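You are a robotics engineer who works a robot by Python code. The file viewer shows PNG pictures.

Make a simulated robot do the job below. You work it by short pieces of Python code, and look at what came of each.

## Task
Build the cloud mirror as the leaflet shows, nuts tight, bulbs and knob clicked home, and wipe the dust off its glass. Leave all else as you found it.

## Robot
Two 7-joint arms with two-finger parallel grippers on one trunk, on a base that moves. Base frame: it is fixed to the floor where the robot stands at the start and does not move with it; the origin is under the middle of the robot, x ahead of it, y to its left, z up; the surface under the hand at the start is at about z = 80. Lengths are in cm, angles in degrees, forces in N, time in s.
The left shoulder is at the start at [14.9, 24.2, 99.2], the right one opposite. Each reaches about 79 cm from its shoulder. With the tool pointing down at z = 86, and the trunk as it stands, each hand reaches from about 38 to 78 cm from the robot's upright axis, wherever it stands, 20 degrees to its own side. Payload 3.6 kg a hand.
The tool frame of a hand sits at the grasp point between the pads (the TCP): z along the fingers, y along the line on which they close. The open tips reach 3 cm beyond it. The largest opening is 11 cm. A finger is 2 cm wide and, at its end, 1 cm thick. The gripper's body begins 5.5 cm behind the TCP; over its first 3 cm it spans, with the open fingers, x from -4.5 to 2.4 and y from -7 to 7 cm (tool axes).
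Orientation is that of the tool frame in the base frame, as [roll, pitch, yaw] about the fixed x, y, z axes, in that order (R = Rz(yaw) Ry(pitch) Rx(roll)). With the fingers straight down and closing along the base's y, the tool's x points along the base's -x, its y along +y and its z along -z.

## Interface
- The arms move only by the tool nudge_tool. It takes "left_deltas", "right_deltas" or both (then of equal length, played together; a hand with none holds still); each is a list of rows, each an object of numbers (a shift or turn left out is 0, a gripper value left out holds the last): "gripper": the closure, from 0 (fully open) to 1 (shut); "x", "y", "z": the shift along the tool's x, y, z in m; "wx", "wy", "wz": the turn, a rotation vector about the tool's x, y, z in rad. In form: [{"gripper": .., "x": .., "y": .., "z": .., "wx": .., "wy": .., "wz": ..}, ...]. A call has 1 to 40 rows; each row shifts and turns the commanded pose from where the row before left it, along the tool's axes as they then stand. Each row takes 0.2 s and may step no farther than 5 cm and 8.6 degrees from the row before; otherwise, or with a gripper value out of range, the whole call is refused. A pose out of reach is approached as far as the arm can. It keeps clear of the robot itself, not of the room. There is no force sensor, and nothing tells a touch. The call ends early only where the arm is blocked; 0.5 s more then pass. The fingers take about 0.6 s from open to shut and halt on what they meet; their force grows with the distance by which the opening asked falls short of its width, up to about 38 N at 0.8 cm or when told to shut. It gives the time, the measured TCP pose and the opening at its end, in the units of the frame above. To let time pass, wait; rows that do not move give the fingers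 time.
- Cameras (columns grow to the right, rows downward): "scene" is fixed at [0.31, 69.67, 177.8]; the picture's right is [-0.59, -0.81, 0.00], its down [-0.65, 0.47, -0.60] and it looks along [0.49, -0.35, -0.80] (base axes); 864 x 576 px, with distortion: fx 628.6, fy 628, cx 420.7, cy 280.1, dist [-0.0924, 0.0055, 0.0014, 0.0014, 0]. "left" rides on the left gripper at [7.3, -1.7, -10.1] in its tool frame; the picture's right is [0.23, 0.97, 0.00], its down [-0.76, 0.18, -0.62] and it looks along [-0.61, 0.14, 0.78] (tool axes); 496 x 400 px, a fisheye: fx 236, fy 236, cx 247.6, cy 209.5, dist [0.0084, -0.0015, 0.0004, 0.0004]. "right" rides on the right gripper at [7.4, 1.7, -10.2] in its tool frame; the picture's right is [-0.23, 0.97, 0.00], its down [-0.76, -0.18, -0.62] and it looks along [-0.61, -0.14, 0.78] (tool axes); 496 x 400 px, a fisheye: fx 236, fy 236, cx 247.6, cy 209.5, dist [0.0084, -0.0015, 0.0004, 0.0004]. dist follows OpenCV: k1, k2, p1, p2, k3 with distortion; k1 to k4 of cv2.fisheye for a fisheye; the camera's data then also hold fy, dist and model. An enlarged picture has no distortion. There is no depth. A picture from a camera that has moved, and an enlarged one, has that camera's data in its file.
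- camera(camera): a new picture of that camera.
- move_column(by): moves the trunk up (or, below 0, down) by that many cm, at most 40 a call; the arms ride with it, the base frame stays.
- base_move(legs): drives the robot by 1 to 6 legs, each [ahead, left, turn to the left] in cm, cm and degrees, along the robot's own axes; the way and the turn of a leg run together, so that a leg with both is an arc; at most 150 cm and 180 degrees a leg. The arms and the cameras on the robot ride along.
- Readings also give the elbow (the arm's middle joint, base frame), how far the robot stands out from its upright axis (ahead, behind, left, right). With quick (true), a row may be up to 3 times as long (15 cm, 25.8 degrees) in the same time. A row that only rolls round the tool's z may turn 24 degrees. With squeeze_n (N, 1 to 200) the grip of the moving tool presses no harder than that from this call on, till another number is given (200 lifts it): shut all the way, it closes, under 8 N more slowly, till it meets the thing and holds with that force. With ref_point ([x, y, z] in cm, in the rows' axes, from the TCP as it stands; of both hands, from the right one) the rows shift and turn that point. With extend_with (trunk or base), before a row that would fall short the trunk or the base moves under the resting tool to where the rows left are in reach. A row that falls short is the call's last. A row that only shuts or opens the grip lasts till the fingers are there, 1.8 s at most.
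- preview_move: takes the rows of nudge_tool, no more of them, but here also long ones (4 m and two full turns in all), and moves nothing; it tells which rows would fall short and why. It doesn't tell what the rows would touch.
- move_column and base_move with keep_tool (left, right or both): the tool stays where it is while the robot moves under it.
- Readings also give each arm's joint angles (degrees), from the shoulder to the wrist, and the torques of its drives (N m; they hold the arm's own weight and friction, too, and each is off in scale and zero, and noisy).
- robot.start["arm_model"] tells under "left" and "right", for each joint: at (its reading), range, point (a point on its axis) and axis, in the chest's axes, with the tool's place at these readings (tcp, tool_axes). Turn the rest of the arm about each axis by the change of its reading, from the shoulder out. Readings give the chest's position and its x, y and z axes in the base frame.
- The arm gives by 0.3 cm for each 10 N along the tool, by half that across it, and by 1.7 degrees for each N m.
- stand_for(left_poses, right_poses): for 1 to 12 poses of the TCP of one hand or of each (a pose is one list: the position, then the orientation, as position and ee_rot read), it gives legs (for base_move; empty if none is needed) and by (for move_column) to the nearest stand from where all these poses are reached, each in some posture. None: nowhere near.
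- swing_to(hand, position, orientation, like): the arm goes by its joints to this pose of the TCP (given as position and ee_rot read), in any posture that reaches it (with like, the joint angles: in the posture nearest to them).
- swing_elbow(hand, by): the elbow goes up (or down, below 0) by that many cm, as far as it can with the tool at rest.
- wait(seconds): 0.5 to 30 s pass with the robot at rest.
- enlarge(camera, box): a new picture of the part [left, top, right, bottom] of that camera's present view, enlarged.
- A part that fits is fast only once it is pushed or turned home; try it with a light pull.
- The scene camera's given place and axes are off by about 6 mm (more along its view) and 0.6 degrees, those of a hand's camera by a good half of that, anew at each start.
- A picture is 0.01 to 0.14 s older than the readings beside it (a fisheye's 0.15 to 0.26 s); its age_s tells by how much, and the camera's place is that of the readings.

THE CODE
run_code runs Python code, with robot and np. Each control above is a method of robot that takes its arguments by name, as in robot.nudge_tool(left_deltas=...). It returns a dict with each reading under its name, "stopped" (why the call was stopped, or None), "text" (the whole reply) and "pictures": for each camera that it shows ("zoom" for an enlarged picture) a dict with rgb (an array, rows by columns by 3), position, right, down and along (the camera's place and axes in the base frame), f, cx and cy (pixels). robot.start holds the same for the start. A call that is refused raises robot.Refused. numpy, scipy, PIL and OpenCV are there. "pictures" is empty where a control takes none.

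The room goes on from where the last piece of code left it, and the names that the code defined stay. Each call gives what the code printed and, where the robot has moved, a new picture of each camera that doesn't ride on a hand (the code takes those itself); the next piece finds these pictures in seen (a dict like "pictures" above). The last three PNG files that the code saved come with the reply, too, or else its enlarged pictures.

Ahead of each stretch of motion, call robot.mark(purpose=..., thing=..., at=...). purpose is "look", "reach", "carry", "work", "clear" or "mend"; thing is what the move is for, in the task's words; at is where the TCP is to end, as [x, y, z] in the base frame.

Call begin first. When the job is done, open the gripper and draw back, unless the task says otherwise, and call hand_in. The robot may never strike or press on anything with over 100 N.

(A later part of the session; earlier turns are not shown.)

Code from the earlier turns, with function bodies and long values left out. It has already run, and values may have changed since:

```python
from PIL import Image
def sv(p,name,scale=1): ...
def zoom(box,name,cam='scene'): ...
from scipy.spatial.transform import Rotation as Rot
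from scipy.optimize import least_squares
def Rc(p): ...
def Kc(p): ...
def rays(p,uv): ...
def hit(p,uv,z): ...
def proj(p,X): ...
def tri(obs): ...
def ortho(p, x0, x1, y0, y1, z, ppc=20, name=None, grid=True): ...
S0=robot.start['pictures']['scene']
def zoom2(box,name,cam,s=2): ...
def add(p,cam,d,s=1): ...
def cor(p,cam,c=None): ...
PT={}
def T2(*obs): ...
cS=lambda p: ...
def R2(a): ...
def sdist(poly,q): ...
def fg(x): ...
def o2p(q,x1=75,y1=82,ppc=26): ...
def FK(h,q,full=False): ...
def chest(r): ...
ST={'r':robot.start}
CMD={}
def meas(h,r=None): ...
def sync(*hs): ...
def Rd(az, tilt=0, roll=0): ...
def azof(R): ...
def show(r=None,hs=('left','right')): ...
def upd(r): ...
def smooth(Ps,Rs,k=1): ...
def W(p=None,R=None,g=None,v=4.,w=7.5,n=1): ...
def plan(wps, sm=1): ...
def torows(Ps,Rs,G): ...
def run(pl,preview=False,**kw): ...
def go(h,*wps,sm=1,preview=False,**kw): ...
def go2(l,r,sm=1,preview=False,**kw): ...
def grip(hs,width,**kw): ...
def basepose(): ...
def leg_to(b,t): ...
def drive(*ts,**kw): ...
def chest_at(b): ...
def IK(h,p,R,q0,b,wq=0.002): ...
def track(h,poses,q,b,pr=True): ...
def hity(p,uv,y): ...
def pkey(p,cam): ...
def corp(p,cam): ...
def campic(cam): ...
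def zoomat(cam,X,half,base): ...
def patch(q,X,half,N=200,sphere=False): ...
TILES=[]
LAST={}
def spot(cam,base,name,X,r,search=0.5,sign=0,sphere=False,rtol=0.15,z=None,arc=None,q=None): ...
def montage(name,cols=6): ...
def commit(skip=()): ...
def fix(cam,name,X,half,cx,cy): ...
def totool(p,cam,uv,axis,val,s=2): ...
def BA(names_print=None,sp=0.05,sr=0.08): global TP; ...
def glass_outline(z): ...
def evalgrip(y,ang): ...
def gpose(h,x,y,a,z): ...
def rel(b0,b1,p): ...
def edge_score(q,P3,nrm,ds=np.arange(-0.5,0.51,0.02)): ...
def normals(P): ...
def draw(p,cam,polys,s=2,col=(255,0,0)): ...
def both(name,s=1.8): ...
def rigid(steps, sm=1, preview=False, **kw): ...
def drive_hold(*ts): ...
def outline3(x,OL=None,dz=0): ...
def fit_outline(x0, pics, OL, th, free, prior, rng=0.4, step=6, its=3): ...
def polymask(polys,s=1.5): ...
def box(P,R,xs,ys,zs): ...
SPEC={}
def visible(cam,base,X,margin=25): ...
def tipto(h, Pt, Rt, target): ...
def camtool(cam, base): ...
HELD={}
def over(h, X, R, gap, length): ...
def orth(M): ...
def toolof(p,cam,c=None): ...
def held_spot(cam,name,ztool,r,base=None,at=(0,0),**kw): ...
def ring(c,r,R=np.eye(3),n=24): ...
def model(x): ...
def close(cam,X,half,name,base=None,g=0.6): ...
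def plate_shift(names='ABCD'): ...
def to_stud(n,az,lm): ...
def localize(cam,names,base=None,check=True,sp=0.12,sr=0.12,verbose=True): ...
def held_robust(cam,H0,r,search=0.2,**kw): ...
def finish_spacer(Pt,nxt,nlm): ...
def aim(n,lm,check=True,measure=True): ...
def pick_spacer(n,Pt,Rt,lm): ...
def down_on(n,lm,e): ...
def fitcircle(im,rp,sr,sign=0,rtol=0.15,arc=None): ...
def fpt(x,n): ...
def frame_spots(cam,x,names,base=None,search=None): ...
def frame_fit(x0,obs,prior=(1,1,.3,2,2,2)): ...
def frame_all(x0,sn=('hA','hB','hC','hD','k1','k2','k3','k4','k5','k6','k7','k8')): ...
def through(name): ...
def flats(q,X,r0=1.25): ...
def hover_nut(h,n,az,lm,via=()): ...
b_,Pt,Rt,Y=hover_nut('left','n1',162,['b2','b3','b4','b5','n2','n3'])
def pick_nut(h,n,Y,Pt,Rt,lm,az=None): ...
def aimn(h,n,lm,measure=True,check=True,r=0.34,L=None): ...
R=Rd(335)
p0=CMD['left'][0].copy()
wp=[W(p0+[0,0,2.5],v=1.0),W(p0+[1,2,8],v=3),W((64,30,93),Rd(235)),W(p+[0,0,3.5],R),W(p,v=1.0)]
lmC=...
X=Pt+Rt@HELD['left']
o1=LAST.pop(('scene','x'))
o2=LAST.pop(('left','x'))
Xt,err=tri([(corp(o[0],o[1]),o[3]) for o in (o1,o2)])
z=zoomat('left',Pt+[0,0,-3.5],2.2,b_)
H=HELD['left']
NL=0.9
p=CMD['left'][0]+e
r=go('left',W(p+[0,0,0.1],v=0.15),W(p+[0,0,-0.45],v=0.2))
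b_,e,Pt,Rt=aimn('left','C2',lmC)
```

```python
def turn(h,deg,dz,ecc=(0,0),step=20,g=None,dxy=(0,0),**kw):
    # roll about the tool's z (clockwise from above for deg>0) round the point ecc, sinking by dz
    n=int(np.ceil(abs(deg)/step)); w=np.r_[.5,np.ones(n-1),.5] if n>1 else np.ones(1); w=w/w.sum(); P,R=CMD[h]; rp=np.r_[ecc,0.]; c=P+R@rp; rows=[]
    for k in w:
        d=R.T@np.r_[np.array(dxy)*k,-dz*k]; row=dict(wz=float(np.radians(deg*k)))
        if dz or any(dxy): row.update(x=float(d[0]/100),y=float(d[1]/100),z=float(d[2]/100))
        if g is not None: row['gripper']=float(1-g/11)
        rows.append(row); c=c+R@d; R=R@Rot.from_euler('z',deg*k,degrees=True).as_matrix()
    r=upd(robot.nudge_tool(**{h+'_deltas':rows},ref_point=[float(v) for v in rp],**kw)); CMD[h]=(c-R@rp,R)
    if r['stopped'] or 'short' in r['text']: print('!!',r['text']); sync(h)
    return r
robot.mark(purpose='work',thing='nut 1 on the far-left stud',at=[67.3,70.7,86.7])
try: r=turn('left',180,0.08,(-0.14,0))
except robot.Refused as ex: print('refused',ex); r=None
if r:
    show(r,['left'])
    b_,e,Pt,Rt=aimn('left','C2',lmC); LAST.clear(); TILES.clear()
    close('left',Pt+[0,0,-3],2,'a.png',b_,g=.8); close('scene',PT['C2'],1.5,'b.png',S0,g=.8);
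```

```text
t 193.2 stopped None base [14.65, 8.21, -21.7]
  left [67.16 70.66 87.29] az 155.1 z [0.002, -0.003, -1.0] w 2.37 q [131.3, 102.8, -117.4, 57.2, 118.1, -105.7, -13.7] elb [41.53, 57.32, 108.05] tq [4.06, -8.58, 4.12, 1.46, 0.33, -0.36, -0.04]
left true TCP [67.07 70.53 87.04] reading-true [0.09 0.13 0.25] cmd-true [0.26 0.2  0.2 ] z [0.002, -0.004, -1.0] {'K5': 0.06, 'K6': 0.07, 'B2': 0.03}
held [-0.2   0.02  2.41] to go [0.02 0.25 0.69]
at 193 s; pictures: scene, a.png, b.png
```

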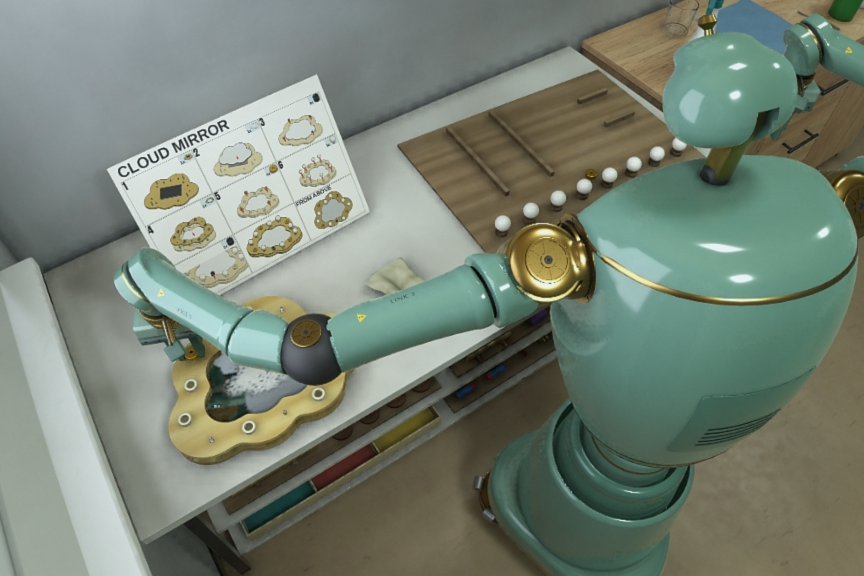

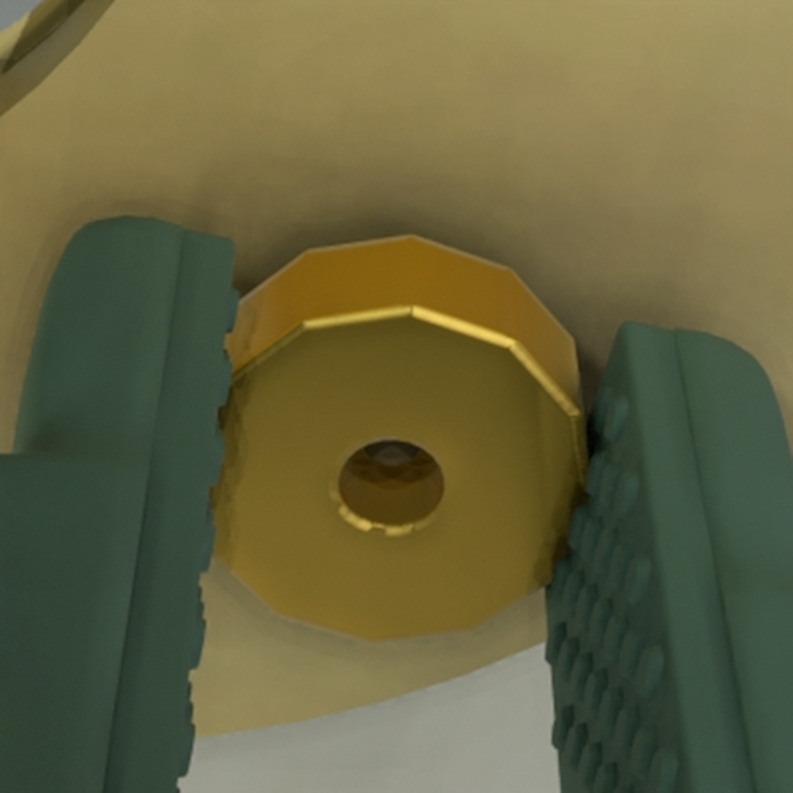

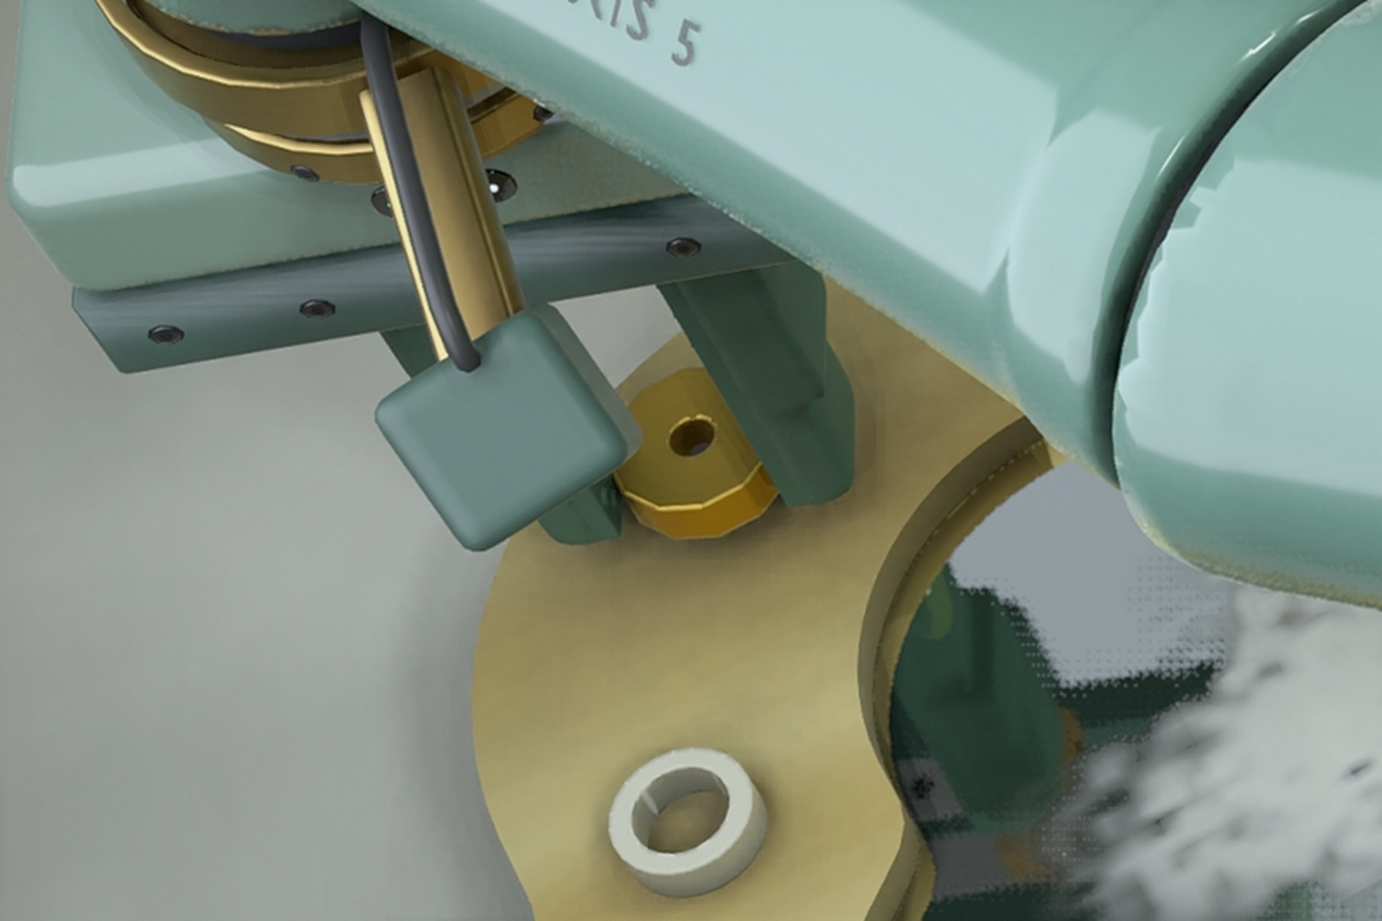

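```python
def nut_z(n,z0,rep=2):
    out=[]
    for i in range(rep):
        X=np.r_[PT[n][:2],z0]; spot('scene',S0,'x',X,0.335,search=.2,rtol=.04); o=LAST.pop(('scene','x')); q=corp(o[0],'scene'); d=rays(q,o[3])[0]
        t=((PT[n][:2]-q['position'][:2])@d[:2])/(d[:2]@d[:2]); Y=q['position']+t*d; out.append(np.r_[Y[2],np.linalg.norm(Y[:2]-PT[n][:2])])
    return np.mean(out,0).round(3).tolist()
def asm_shift(names=('K1','K7','K8','K2')):
    out={n:(spot('scene',S0,n,PT[n],**SPEC[n])-PT[n])[:2].round(2).tolist() for n in names}
    for n in names: LAST.pop(('scene',n),None); TILES.pop()
    print('shift',out); return out
print(nut_z('C2',85.0)); asm_shift()
r=turn('left',150,0.06,(-0.16,0)); show(r,['left'])
print(nut_z('C2',85.0)); asm_shift(); montage('b.png',4)
close('left',meas('left')[0]+[0,0,-3],2,'a.png',g=.8);
```

```text
[85.006, 0.048]
shift {'K1': [0.01, 0.02], 'K7': [0.07, -0.01], 'K8': [0.02, 0.0], 'K2': [-0.13, 0.44]}
t 195.4 stopped None base [14.65, 8.21, -21.6]
  left [67.34 70.62 87.43] az 4.7 z [-0.002, 0.002, -1.0] w 2.37 q [147.1, 104.0, -127.0, 56.3, 113.3, -109.9, -162.5] elb [41.88, 56.91, 106.71] tq [3.99, -12.49, 4.36, 2.34, 0.37, -0.19, -0.05]
[84.973, 0.051]
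shift {'K1': [0.01, 0.02], 'K7': [0.07, -0.01], 'K8': [0.02, 0.0], 'K2': [0.81, 0.84]}
at 195 s; pictures: scene, b.png, a.png
```

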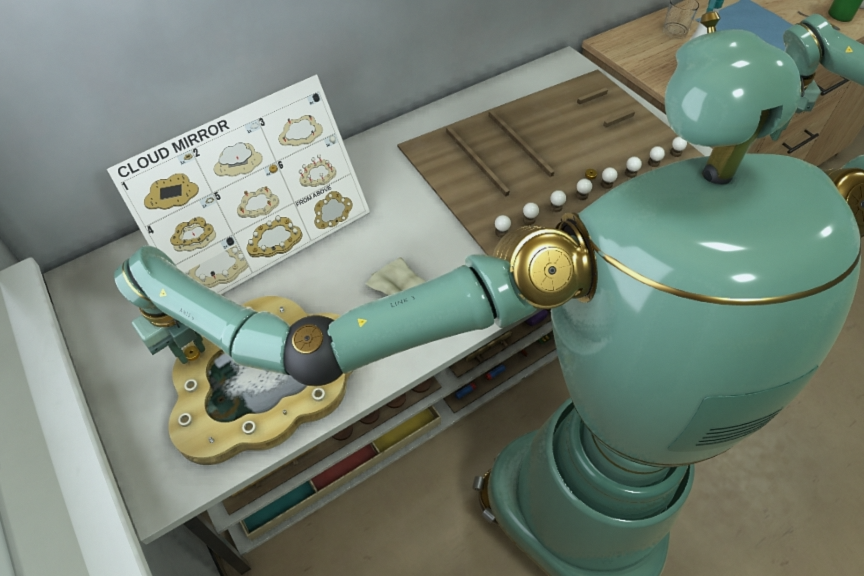

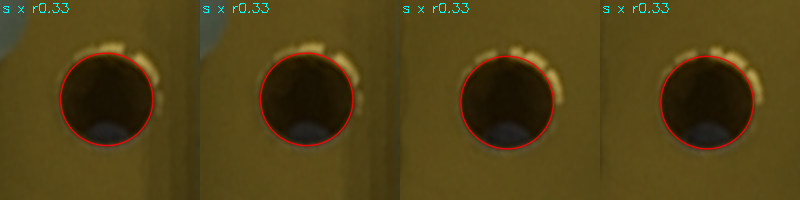

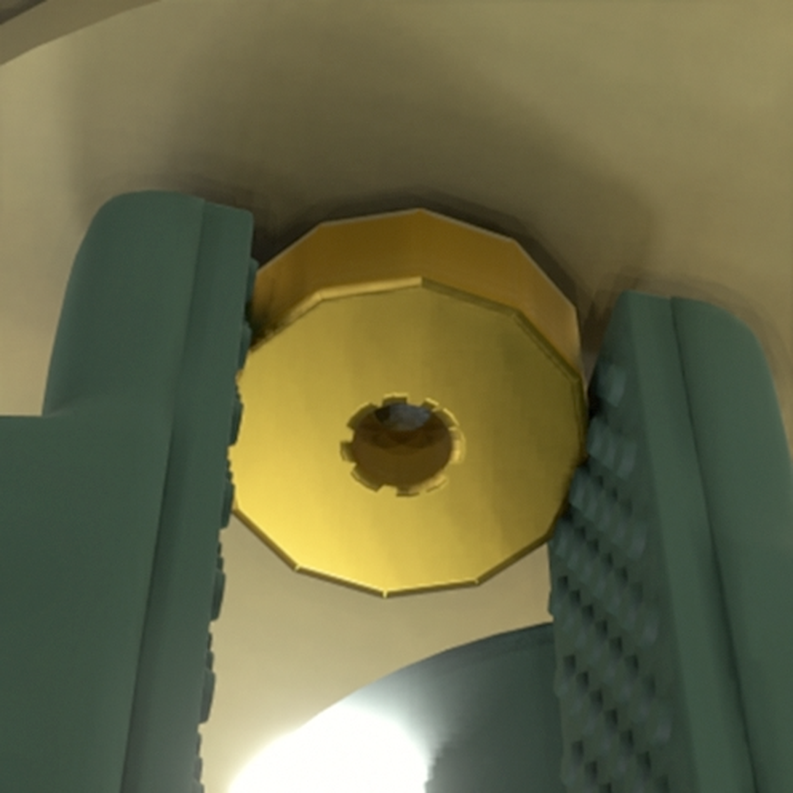

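```python
def rollrows(deg,dz=0,dx=0,dy=0,R=None):
    n=int(np.ceil(abs(deg)/23.8)); w=np.r_[.5,np.ones(n-1),.5] if n>1 else np.ones(1); w=w/w.sum(); rows=[]
    for k in w:
        row=dict(wz=float(np.radians(deg*k)))
        if dz or dx or dy:
            d=R.T@np.array([dx*k,dy*k,-dz*k]); row.update(x=float(d[0]/100),y=float(d[1]/100),z=float(d[2]/100))
        R=R@Rot.from_euler('z',deg*k,degrees=True).as_matrix(); rows.append(row)
    return rows,R
PITCH=0.1
def stroke(h,back=330,fwd=330,shift=(0,0,0),sq=15,wopen=3.5):
    P,R=CMD[h]; rows=[dict(gripper=float(1-wopen/11))]
    a,R=rollrows(-back,-shift[2],shift[0],shift[1],R); rows+=a+[dict(),dict(gripper=1.)]
    dz=PITCH*fwd/360
    if fwd: a,R=rollrows(fwd,dz,0,0,R); rows+=a
    r=upd(robot.nudge_tool(**{h+'_deltas':rows},squeeze_n=sq)); CMD[h]=(P+np.array(shift)-[0,0,dz],R)
    if r['stopped'] or 'short' in r['text']: print('!!',r['text']); sync(h); raise RuntimeError('ended early')
    print('t',r['clock'],r[h+'_position'],'cmd',CMD[h][0],'az %.1f'%azof(meas(h)[1]),'w',r[h+'_grip_width'],'q',r[h+'_joint angles'],'elb',r[h+'_elbow'],'tq7',r[h+'_joint torques'][6])
    return r
sh=CMD['left'][1]@np.array([-0.16,0,0])
stroke('left',325,330,shift=(sh[0],sh[1],0)); print(nut_z('C2',84.9)); asm_shift(('K1','K7','K8'))
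print(held_robust('left',np.array([0,0,2.35]),0.34,rtol=.04,search=.25)); montage('b.png',4)
close('left',meas('left')[0]+[0,0,-3],2,'a.png',g=.8);
```

```text
t 203.5 [67.17, 70.57, 87.14] cmd [67.47 70.66 87.09] az -0.3 w 2.37 q [144.8, 104.4, -124.7, 57.0, 113.9, -110.3, -167.1] elb [41.81, 56.97, 106.52] tq7 -0.01
[84.882, 0.051]
shift {'K1': [-0.01, 0.02], 'K7': [0.07, -0.01], 'K8': [0.02, 0.0]}
(array([-0.1 ,  0.02,  2.35]), True)
at 203 s; pictures: scene, b.png, a.png
```

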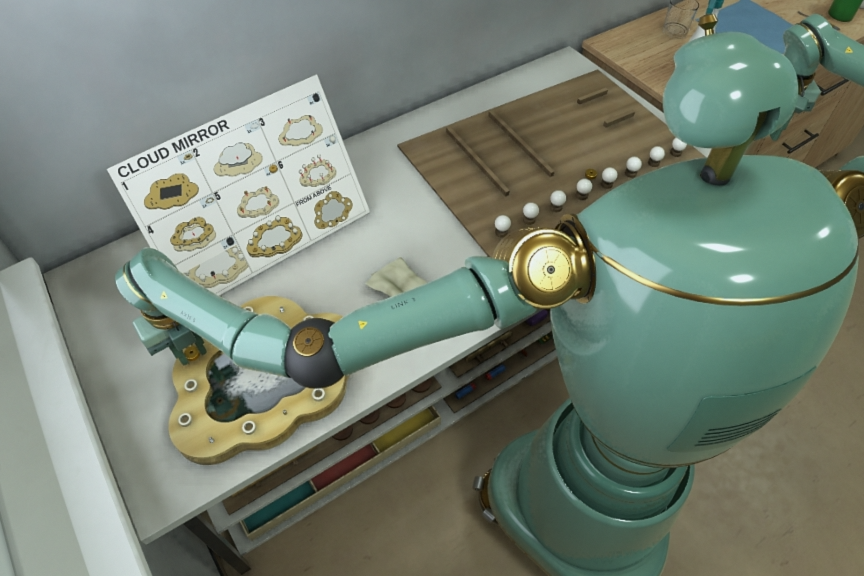

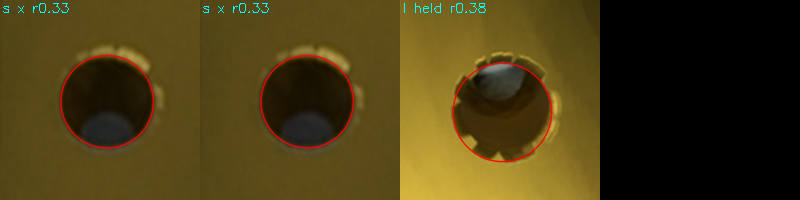

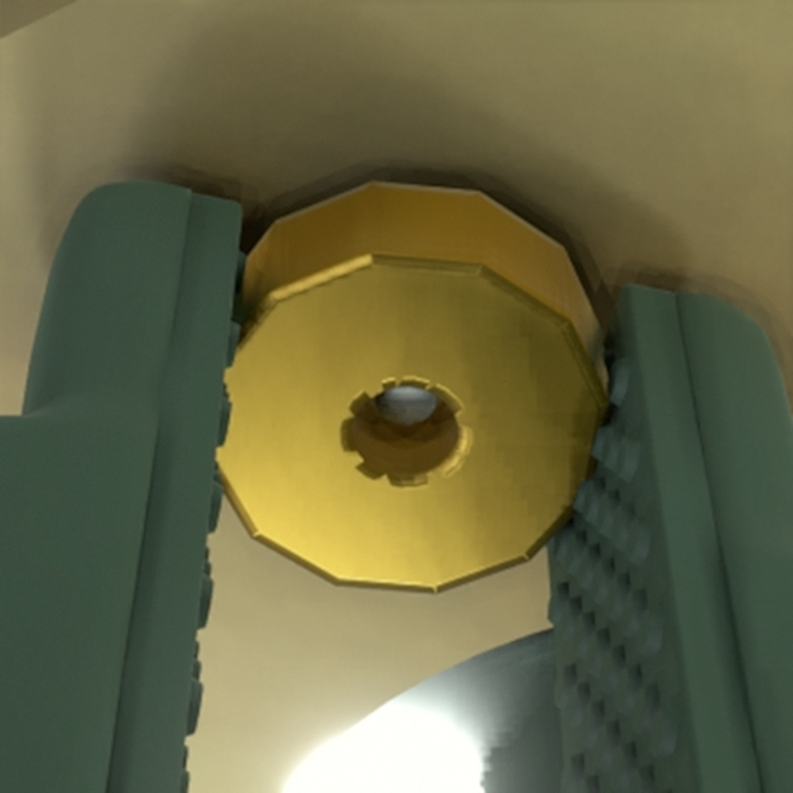

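```python
print(ST['r']["left joints allow a turn about the tool's z of"], PITCH)
robot.mark(purpose='work',thing='nut on the far left stud',at=[67.5,70.7,86.8])
for i in range(3):
    stroke('left')
    print(nut_z('C2',84.88-0.092*(i+1)))
asm_shift(('K1','K7','K8'))
TILES.clear()
close('left',np.r_[PT['C2'][:2],84.5],3,'a.png')
```

```text
[10.0, -340.0] 0.1
t 211.9 [67.36, 70.55, 86.87] cmd [67.47 70.66 87.  ] az 0.0 w 2.49 q [142.9, 104.0, -123.9, 56.8, 114.7, -109.2, -167.5] elb [41.61, 56.97, 106.56] tq7 0.1
[84.791, 0.04]
t 219.8 [67.45, 70.66, 86.66] cmd [67.47 70.66 86.91] az -0.1 w 2.51 q [145.3, 104.2, -126.2, 56.6, 113.7, -108.8, -167.7] elb [41.67, 56.74, 106.45] tq7 -0.03
[84.72, 0.035]
t 228.2 [67.39, 70.53, 86.65] cmd [67.47 70.66 86.82] az -0.4 w 2.43 q [145.6, 104.3, -126.0, 56.6, 113.8, -109.1, -167.9] elb [41.96, 56.82, 106.26] tq7 0.18
[84.73, 0.103]
shift {'K1': [-0.03, 0.07], 'K7': [0.15, -0.01], 'K8': [0.06, 0.05]}
at 228 s; pictures: scene, a.png
```

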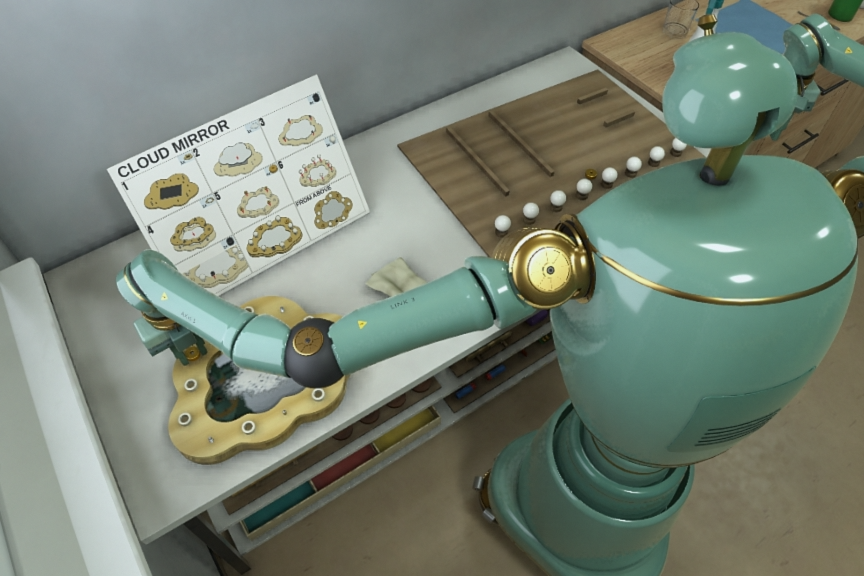

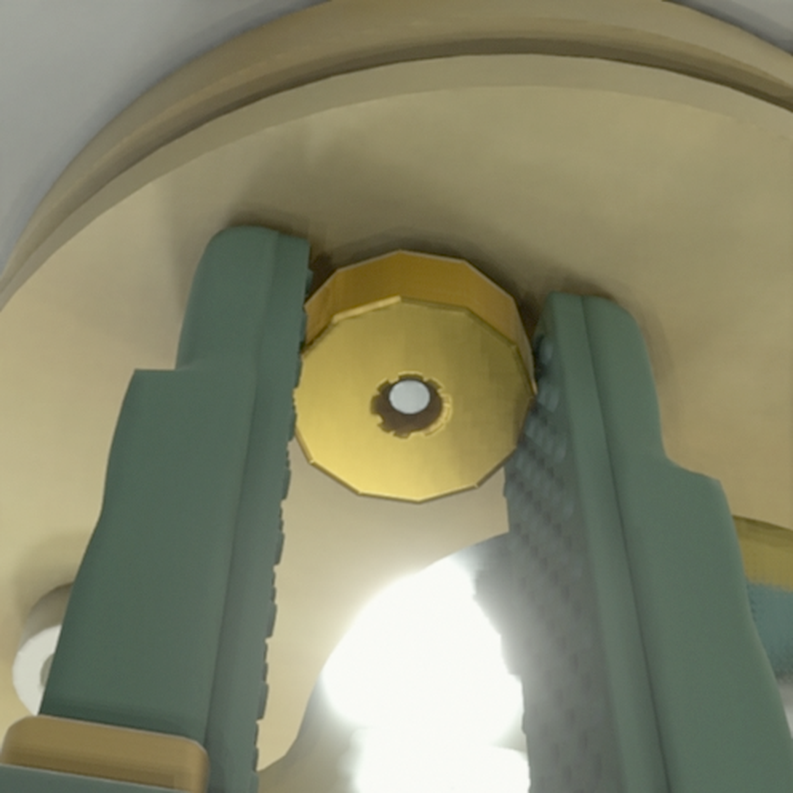

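```python
ASM=['K%d'%i for i in range(1,9)]+['A2','B2','C2','D2','PIN']
PT0={n:PT[n].copy() for n in ASM}
def asm_fit(names,rep=3,apply=False,show_=False):
    obs={}
    for n in names:
        kw=dict(SPEC[n]); kw['search']=0.3
        Ys=[spot('scene',S0,n,PT[n],**kw) for _ in range(rep)]; LAST.pop(('scene',n),None)
        for _ in range(rep-1 if show_ else rep): TILES.pop()
        obs[n]=np.median(Ys,0)[:2]
    c0=np.array([58.,62.5])
    def mp(x,p): return c0+x[:2]+R2(x[2])[:2,:2]@(p[:2]-c0)
    s=least_squares(lambda x:np.r_[np.ravel([(mp(x,PT0[n])-obs[n])/.02 for n in names]),x[2]/2],np.zeros(3),loss='cauchy',f_scale=1.5).x
    print('mirror dx,dy,deg',s.round(3),{n:(obs[n]-mp(s,PT0[n])).round(2).tolist() for n in names})
    if apply:
        for n in ASM: PT[n]=np.r_[mp(s,PT0[n]),PT0[n][2]]
    return s
TILES.clear()
s=asm_fit(['K1','K7','K8','K6','D2','A2','PIN'],show_=True)
montage('a.png',4)
```

```text
mirror dx,dy,deg [ 0.02 -0.03 -0.5 ] {'K1': [-0.0, 0.01], 'K7': [0.01, 0.0], 'K8': [-0.02, -0.0], 'K6': [-0.01, -0.0], 'D2': [0.01, 0.0], 'A2': [0.2, -0.09], 'PIN': [0.0, -0.0]}
at 228 s; pictures: a.png
```

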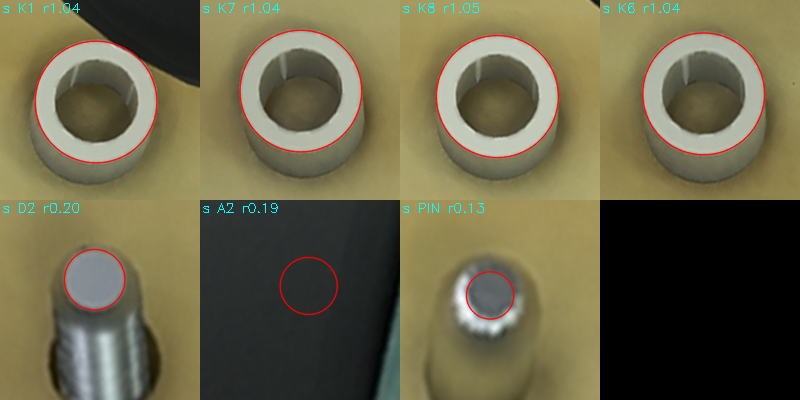

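```python
s=asm_fit(['K1','K7','K8','K6','D2','PIN'],apply=True)
print(PT['C2'], nut_z('C2',84.63,3))
TILES.clear()
b_,Pt,Rt=localize('left',['K3','K4','K5','K6','K7','B2','D2']); LAST.clear()
H=held_robust('left',np.array([-0.1,0,2.25]),0.34,rtol=.04,search=.25); print(H)
print('stud in tool',Rt.T@(PT['C2']-Pt))
montage('a.png',4)
```

```text
mirror dx,dy,deg [ 0.02 -0.03 -0.51] {'K1': [0.0, 0.01], 'K7': [0.01, 0.0], 'K8': [-0.01, -0.0], 'K6': [-0.01, -0.0], 'D2': [0.01, 0.0], 'PIN': [0.01, -0.0]}
[67.38 70.59 84.43] [84.609, 0.007]
left true TCP [67.44 70.63 86.49] reading-true [-0.05 -0.1   0.16] cmd-true [0.03 0.04 0.32] z [-0.001, -0.005, -1.0] {'K4': 0.01, 'K5': 0.0, 'B2': 0.01}
held part: doubtful [array([-0.36,  0.01,  2.25]), array([-0.36,  0.01,  2.25])] was [-0.1   0.    2.25]
(array([-0.36,  0.01,  2.25]), False)
stud in tool [-0.06  0.03  2.07]
at 228 s; pictures: a.png
```

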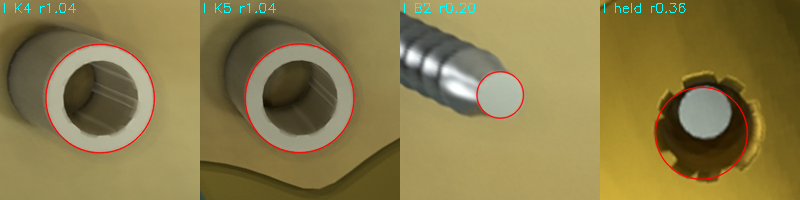

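```python
for i in range(3):
    stroke('left',shift=(0,0,0.19 if i==0 else 0.09))
    s=asm_fit(['K1','K7','K8','K6','D2','PIN'],apply=True,rep=1)
    print(nut_z('C2',84.61-0.092*(i+1)))
    if abs(s[2])>1.5: break
TILES.clear()
b_,Pt,Rt=localize('left',['K3','K4','K5','K6','K7','B2','D2']); LAST.clear()
print('stud in tool',Rt.T@(PT['C2']-Pt))
close('left',np.r_[PT['C2'][:2],84.3],2.5,'a.png');close('scene',np.r_[PT['C2'][:2],84.0],2.5,'b.png',S0)
```

```text
t 236.8 [67.37, 70.51, 86.67] cmd [67.47 70.66 86.92] az -0.3 w 2.43 q [147.6, 104.3, -128.6, 56.2, 113.1, -108.7, -167.9] elb [41.89, 56.82, 106.43] tq7 0.02
mirror dx,dy,deg [-0.01  0.01 -0.84] {'K1': [0.0, 0.0], 'K7': [0.01, 0.01], 'K8': [-0.01, -0.0], 'K6': [-0.0, -0.01], 'D2': [-0.0, 0.0], 'PIN': [0.0, -0.0]}
[84.606, 0.006]
t 245.5 [67.36, 70.56, 86.68] cmd [67.47 70.66 86.92] az 0.1 w 2.45 q [144.3, 104.0, -125.7, 56.5, 114.4, -108.6, -167.7] elb [42.01, 57.22, 106.46] tq7 0.02
mirror dx,dy,deg [-0.02  0.08 -1.04] {'K1': [0.0, 0.0], 'K7': [0.01, 0.0], 'K8': [-0.02, 0.0], 'K6': [0.0, -0.0], 'D2': [-0.0, 0.0], 'PIN': [0.0, -0.0]}
[84.606, 0.008]
t 253.8 [67.35, 70.57, 86.61] cmd [67.47 70.66 86.91] az -0.4 w 2.47 q [145.0, 104.5, -125.0, 57.1, 113.8, -109.6, -167.6] elb [41.75, 56.89, 106.17] tq7 0.0
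mirror dx,dy,deg [-0.11  0.1  -1.32] {'K1': [0.0, 0.0], 'K7': [0.01, 0.0], 'K8': [-0.01, -0.0], 'K6': [-0.01, -0.0], 'D2': [0.0, -0.0], 'PIN': [0.01, -0.0]}
[84.608, 0.003]
left true TCP [67.52 70.57 86.55] reading-true [-0.17 -0.    0.06] cmd-true [-0.05  0.09  0.36] z [-0.0, -0.003, -1.0] {'K4': 0.03, 'K5': 0.06, 'B2': 0.08}
stud in tool [-0.15 -0.01  2.12]
at 254 s; pictures: scene, a.png, b.png
```

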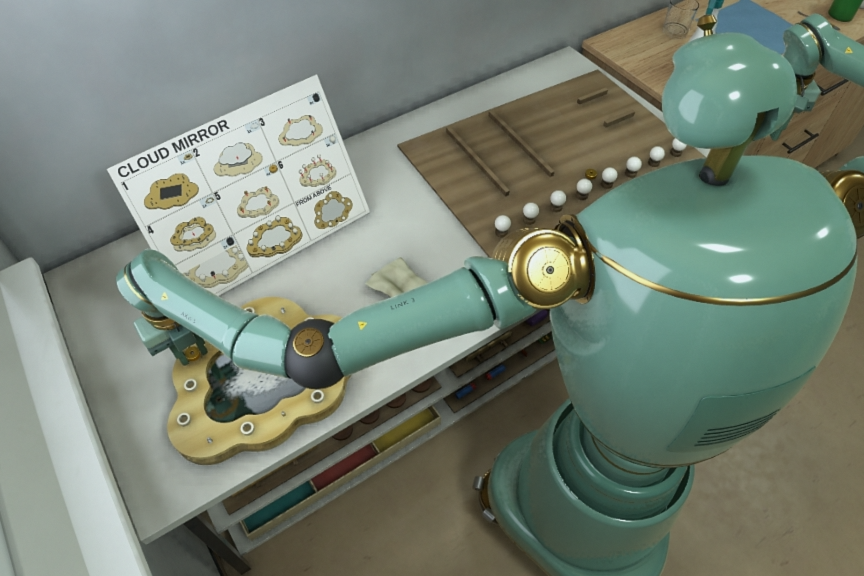

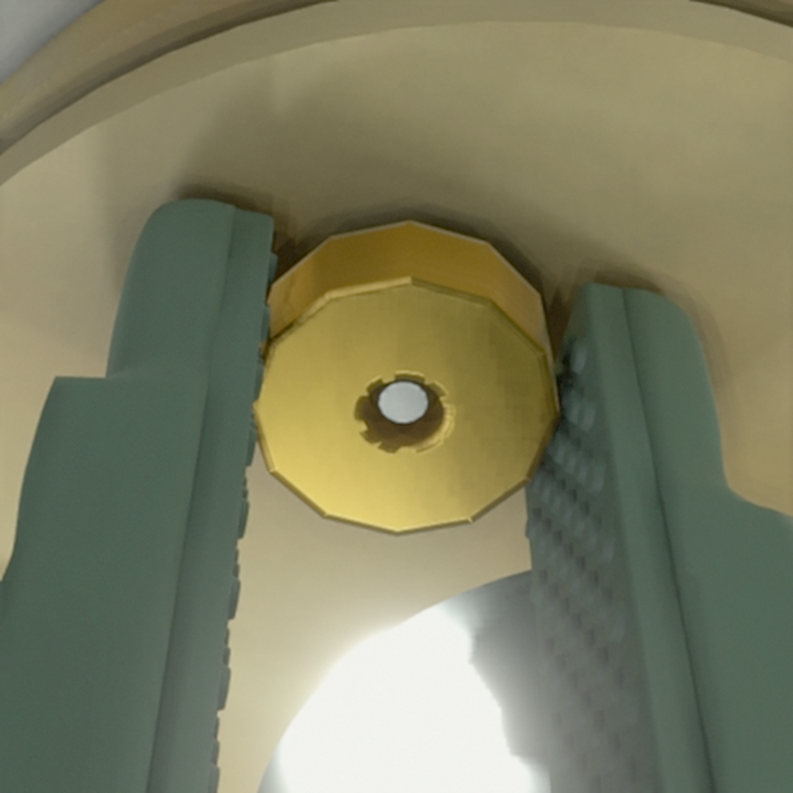

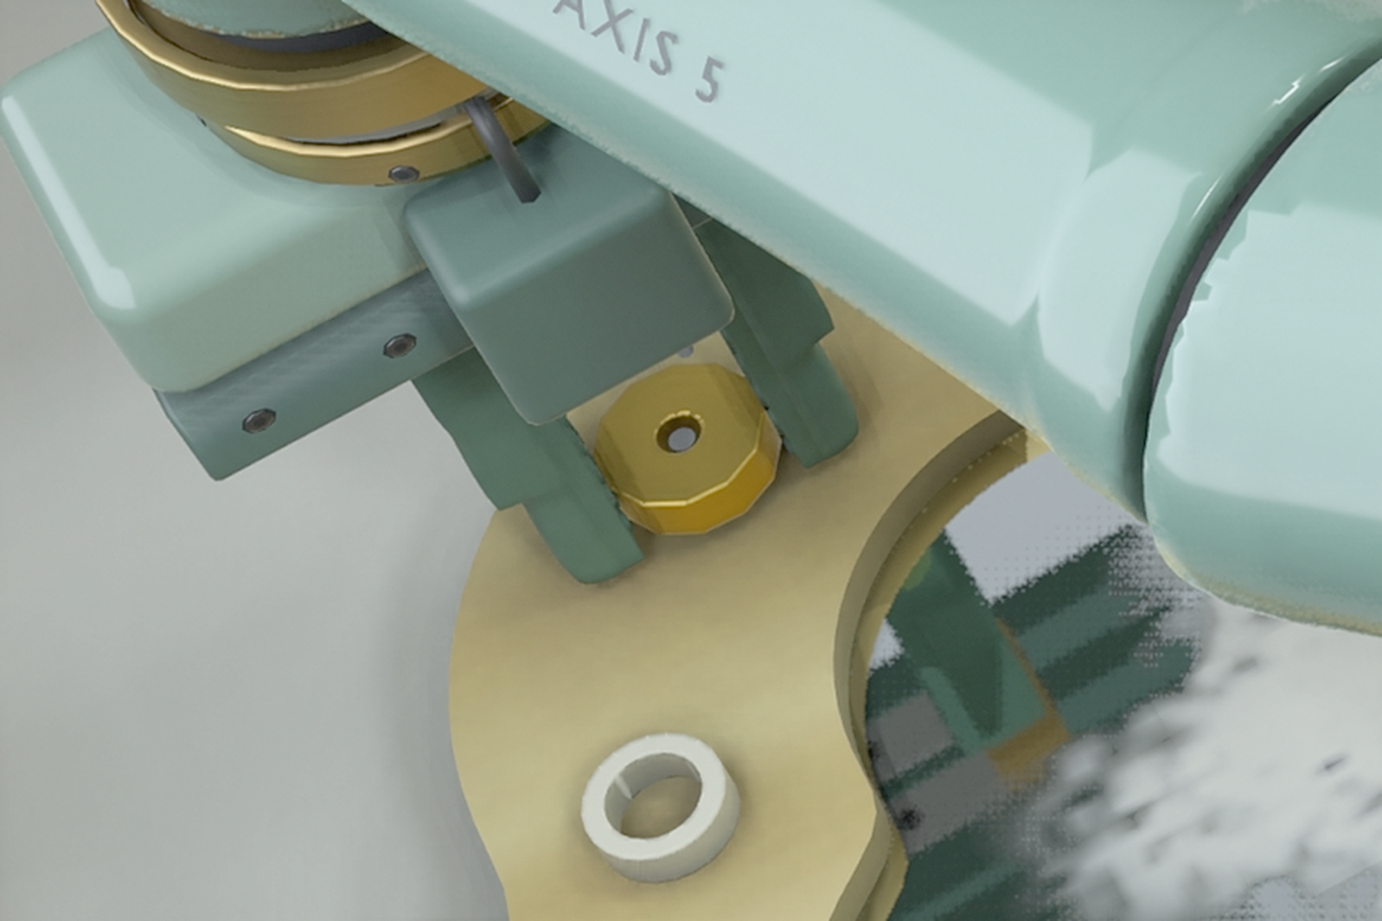

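```python
def flats2(q,X,r0=1.25,mask=None):
    a=np.radians(np.arange(0,360,1.5)); N=np.c_[np.cos(a),np.sin(a)]
    sc,ds=edge_score(q,np.array(X)+np.c_[N*r0,np.zeros(len(a))],N,np.arange(-.15,.151,.005)); sc=np.nan_to_num(sc); best=[]
    m=np.ones(len(a),bool) if mask is None else mask(N)
    for ph in np.arange(0,30,.25):
        for ap in np.arange(1.17,1.29,.005):
            r=ap/np.cos((a-np.radians(ph)+np.pi/12)%(np.pi/6)-np.pi/12); i=np.clip(np.round((r-r0-ds[0])/.005).astype(int),0,len(ds)-1)
            best.append((np.sqrt(sc[np.arange(len(a)),i])[m].mean(),ph,ap))
    return [round(float(v),3) for v in max(best)]
def nut_ang(n,z=84.607):
    X=np.r_[PT[n][:2],z]; q=corp(zoomat('scene',X,1.8,S0),'scene'); return flats2(q,X)
for i in range(3): print(nut_ang('C2'))
close('scene',PT['n2'],2,'b.png',S0)
```

```text
[2.42, 27.5, 1.255]
[2.42, 27.5, 1.255]
[2.418, 27.5, 1.255]
at 254 s; pictures: b.png
```

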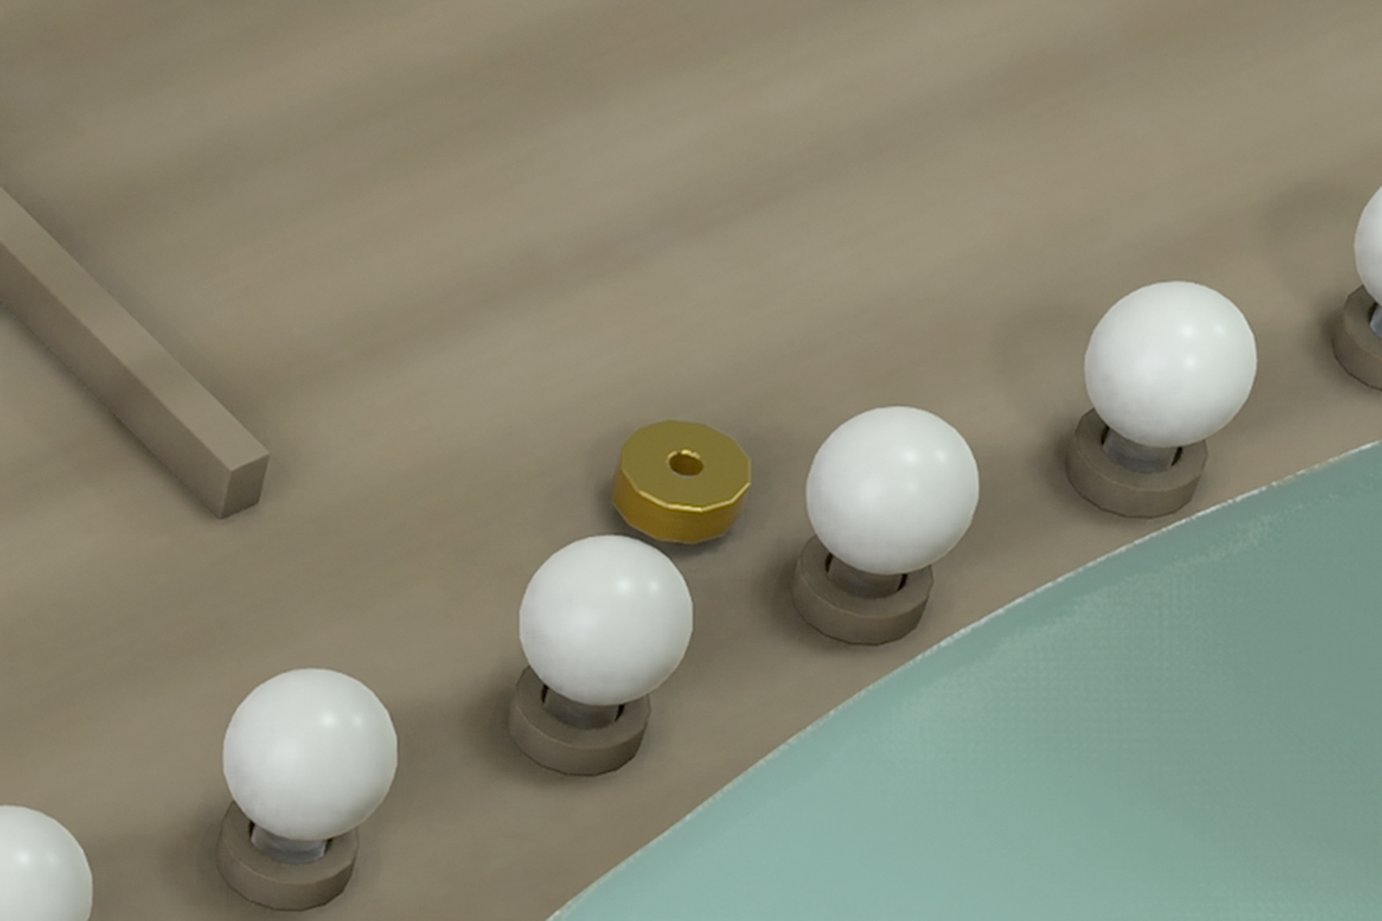

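```python
robot.mark(purpose='work',thing='nut on the far left stud, tighten',at=[67.5,70.6,86.9])
r=stroke('left',back=28,fwd=0,shift=(-0.08,0,0.03),sq=38,wopen=3.1)
for i in range(2):
    r=turn('left',8,0,step=4)
    print('az %.1f cmd %.1f'%(azof(meas('left')[1]),azof(CMD['left'][1])),'w',r['left_grip_width'],'tq',r['left_joint torques'])
    s=asm_fit(['K1','K7','K8','K6','D2','PIN'],apply=True,rep=1); print(nut_ang('C2'),nut_z('C2',84.6))
    if abs(s[2]+1.32)>1.5: break
TILES.clear()
```

```text
t 255.8 [67.23, 70.33, 86.76] cmd [67.39 70.66 86.94] az 28.1 w 2.36 q [139.3, 103.8, -122.4, 57.2, 115.8, -107.5, -139.8] elb [41.78, 57.26, 106.84] tq7 0.04
az 20.8 cmd 20.0 w 2.38 tq [3.46, -12.43, 4.3, 2.13, -0.2, -0.85, -0.62]
mirror dx,dy,deg [-0.11  0.11 -1.26] {'K1': [0.0, 0.01], 'K7': [0.0, 0.0], 'K8': [-0.01, -0.0], 'K6': [-0.0, -0.01], 'D2': [-0.0, -0.0], 'PIN': [0.01, -0.0]}
[1.945, 19.0, 1.26] [84.611, 0.007]
az 12.4 cmd 12.0 w 2.45 tq [4.33, -13.18, 4.87, 2.03, 0.54, -0.52, -0.36]
mirror dx,dy,deg [-0.11  0.12 -1.26] {'K1': [-0.0, 0.01], 'K7': [0.01, 0.0], 'K8': [-0.01, -0.0], 'K6': [-0.01, -0.0], 'D2': [0.0, -0.01], 'PIN': [0.01, -0.0]}
[2.21, 18.75, 1.26] [84.612, 0.002]
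at 258 s; pictures: scene, 982_zoom.png, 983_zoom.png, 984_zoom.png
```

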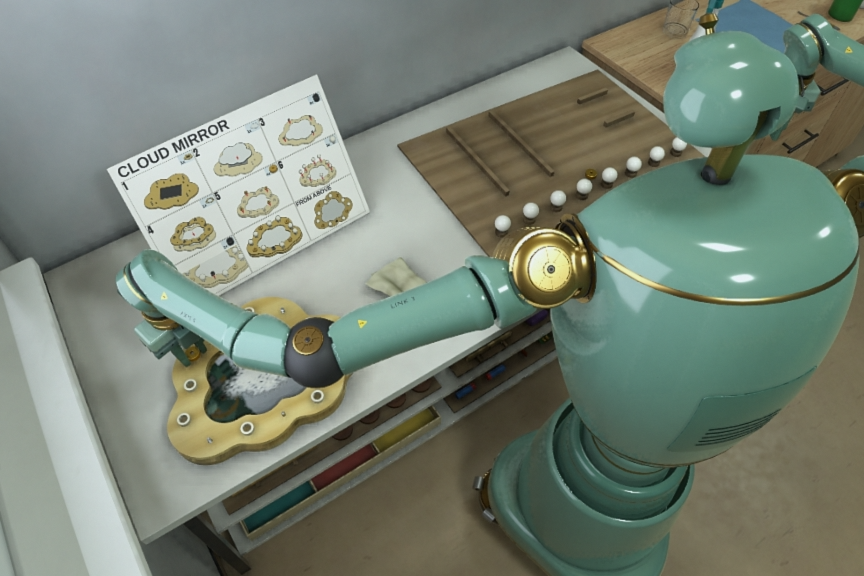

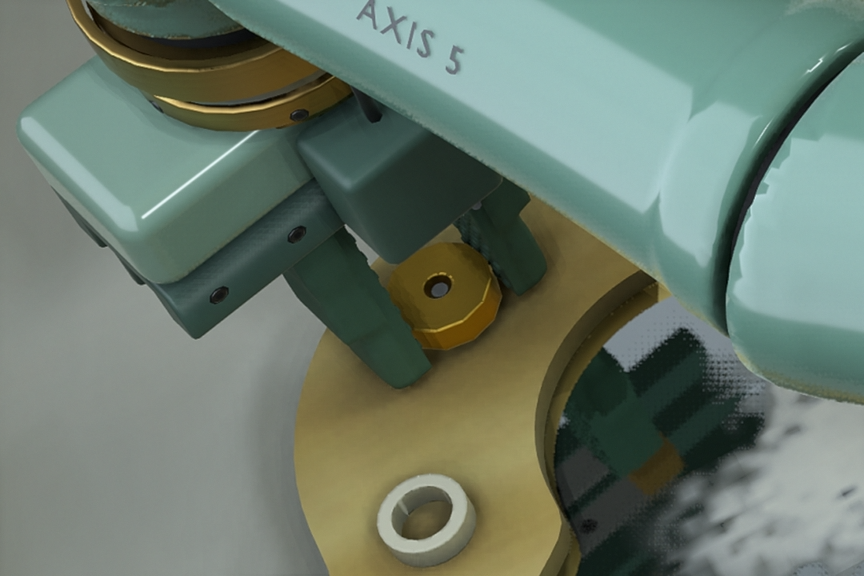

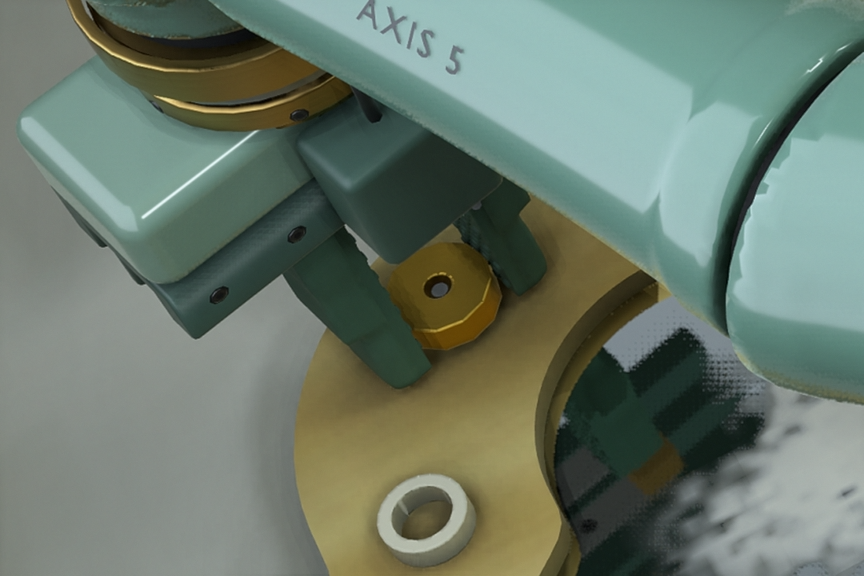

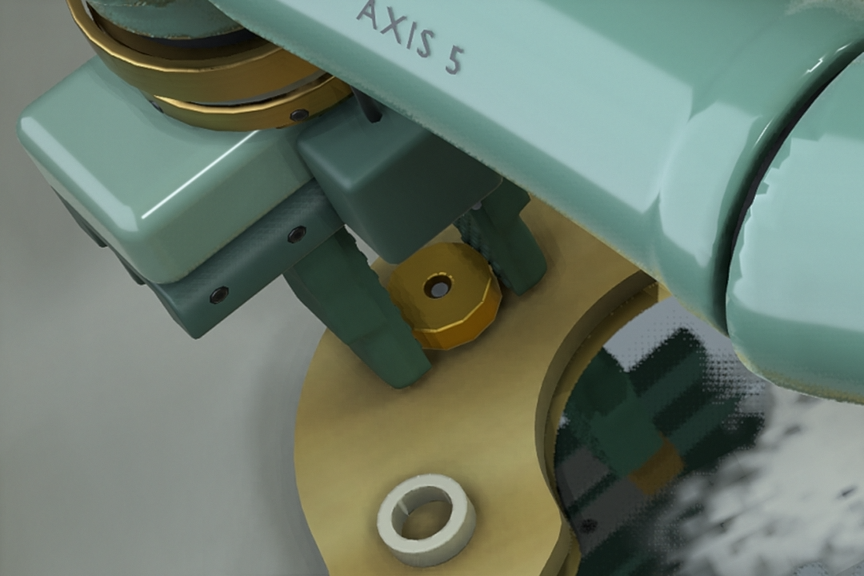

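```python
r=stroke('left',back=7.5,fwd=0,shift=(0,0,0),sq=200,wopen=3.0)
print(nut_ang('C2'))
for i in range(2):
    r=turn('left',5,0,step=2.5)
    print('az %.1f cmd %.1f'%(azof(meas('left')[1]),azof(CMD['left'][1])),'w',r['left_grip_width'],'tq',r['left_joint torques'])
    s=asm_fit(['K1','K7','K8','K6','D2','PIN'],apply=True,rep=1); print(nut_ang('C2'),nut_z('C2',84.6))
    if abs(s[2]+1.32)>1.5: break
TILES.clear(); close('left',np.r_[PT['C2'][:2],84.3],2.5,'a.png')
```

```text
t 259.5 [67.27, 70.35, 86.73] cmd [67.39 70.66 86.94] az 19.4 w 2.38 q [143.4, 104.2, -125.2, 57.1, 114.1, -108.1, -148.1] elb [41.59, 56.92, 106.69] tq7 0.08
[1.998, 20.25, 1.255]
az 15.4 cmd 14.5 w 2.44 tq [4.64, -13.03, 4.62, 1.74, 0.46, -0.63, -0.53]
mirror dx,dy,deg [-0.11  0.12 -1.27] {'K1': [-0.0, 0.01], 'K7': [0.01, 0.0], 'K8': [-0.01, 0.0], 'K6': [-0.01, -0.0], 'D2': [-0.0, -0.01], 'PIN': [0.01, -0.0]}
[2.103, 20.25, 1.255] [84.612, 0.002]
az 9.9 cmd 9.5 w 2.46 tq [4.91, -13.0, 4.78, 2.29, 0.5, -0.52, -0.45]
mirror dx,dy,deg [-0.11  0.12 -1.28] {'K1': [-0.0, 0.01], 'K7': [0.01, 0.01], 'K8': [-0.01, 0.0], 'K6': [-0.01, -0.0], 'D2': [-0.0, -0.01], 'PIN': [0.01, -0.0]}
[2.324, 18.75, 1.26] [84.612, 0.002]
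at 262 s; pictures: scene, a.png
```

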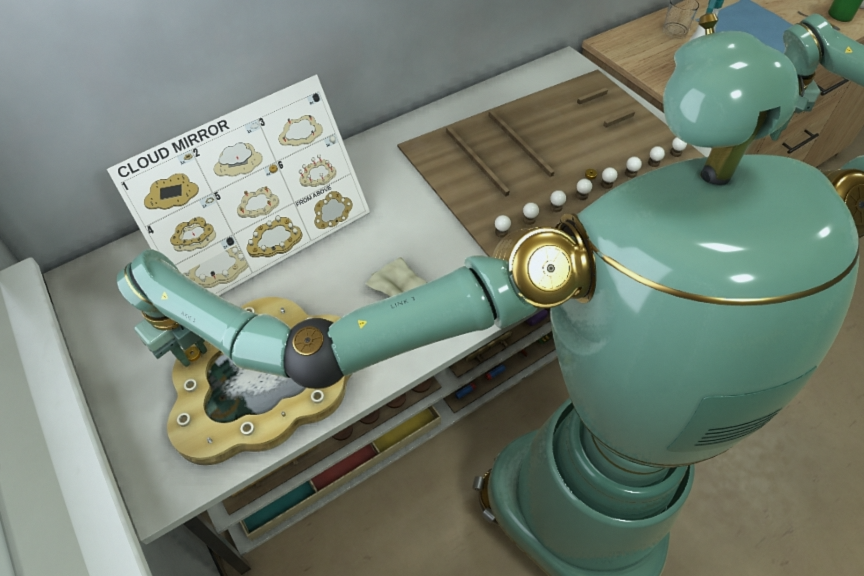

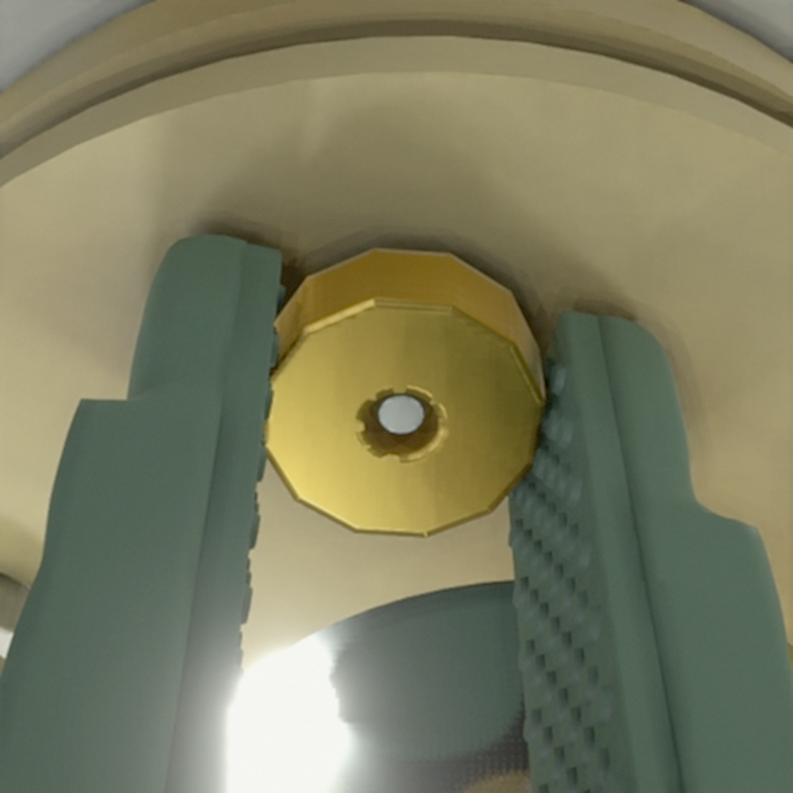

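```python
NL=1.3
print(CMD['left'], lmC, PT['n3'])
print(nut_ang('n3',81.98))
```

```text
(array([67.39, 70.66, 86.94]), array([[ 0.99,  0.17, -0.  ],
       [ 0.17, -0.99,  0.  ],
       [-0.  , -0.  , -1.  ]])) ['K4', 'K5', 'K6', 'K7', 'K8', 'B2', 'D2', 'K3'] [ 49.71 -16.31  81.98]
[0.36, 19.5, 1.22]
at 262 s; pictures: 1011_zoom.png
```

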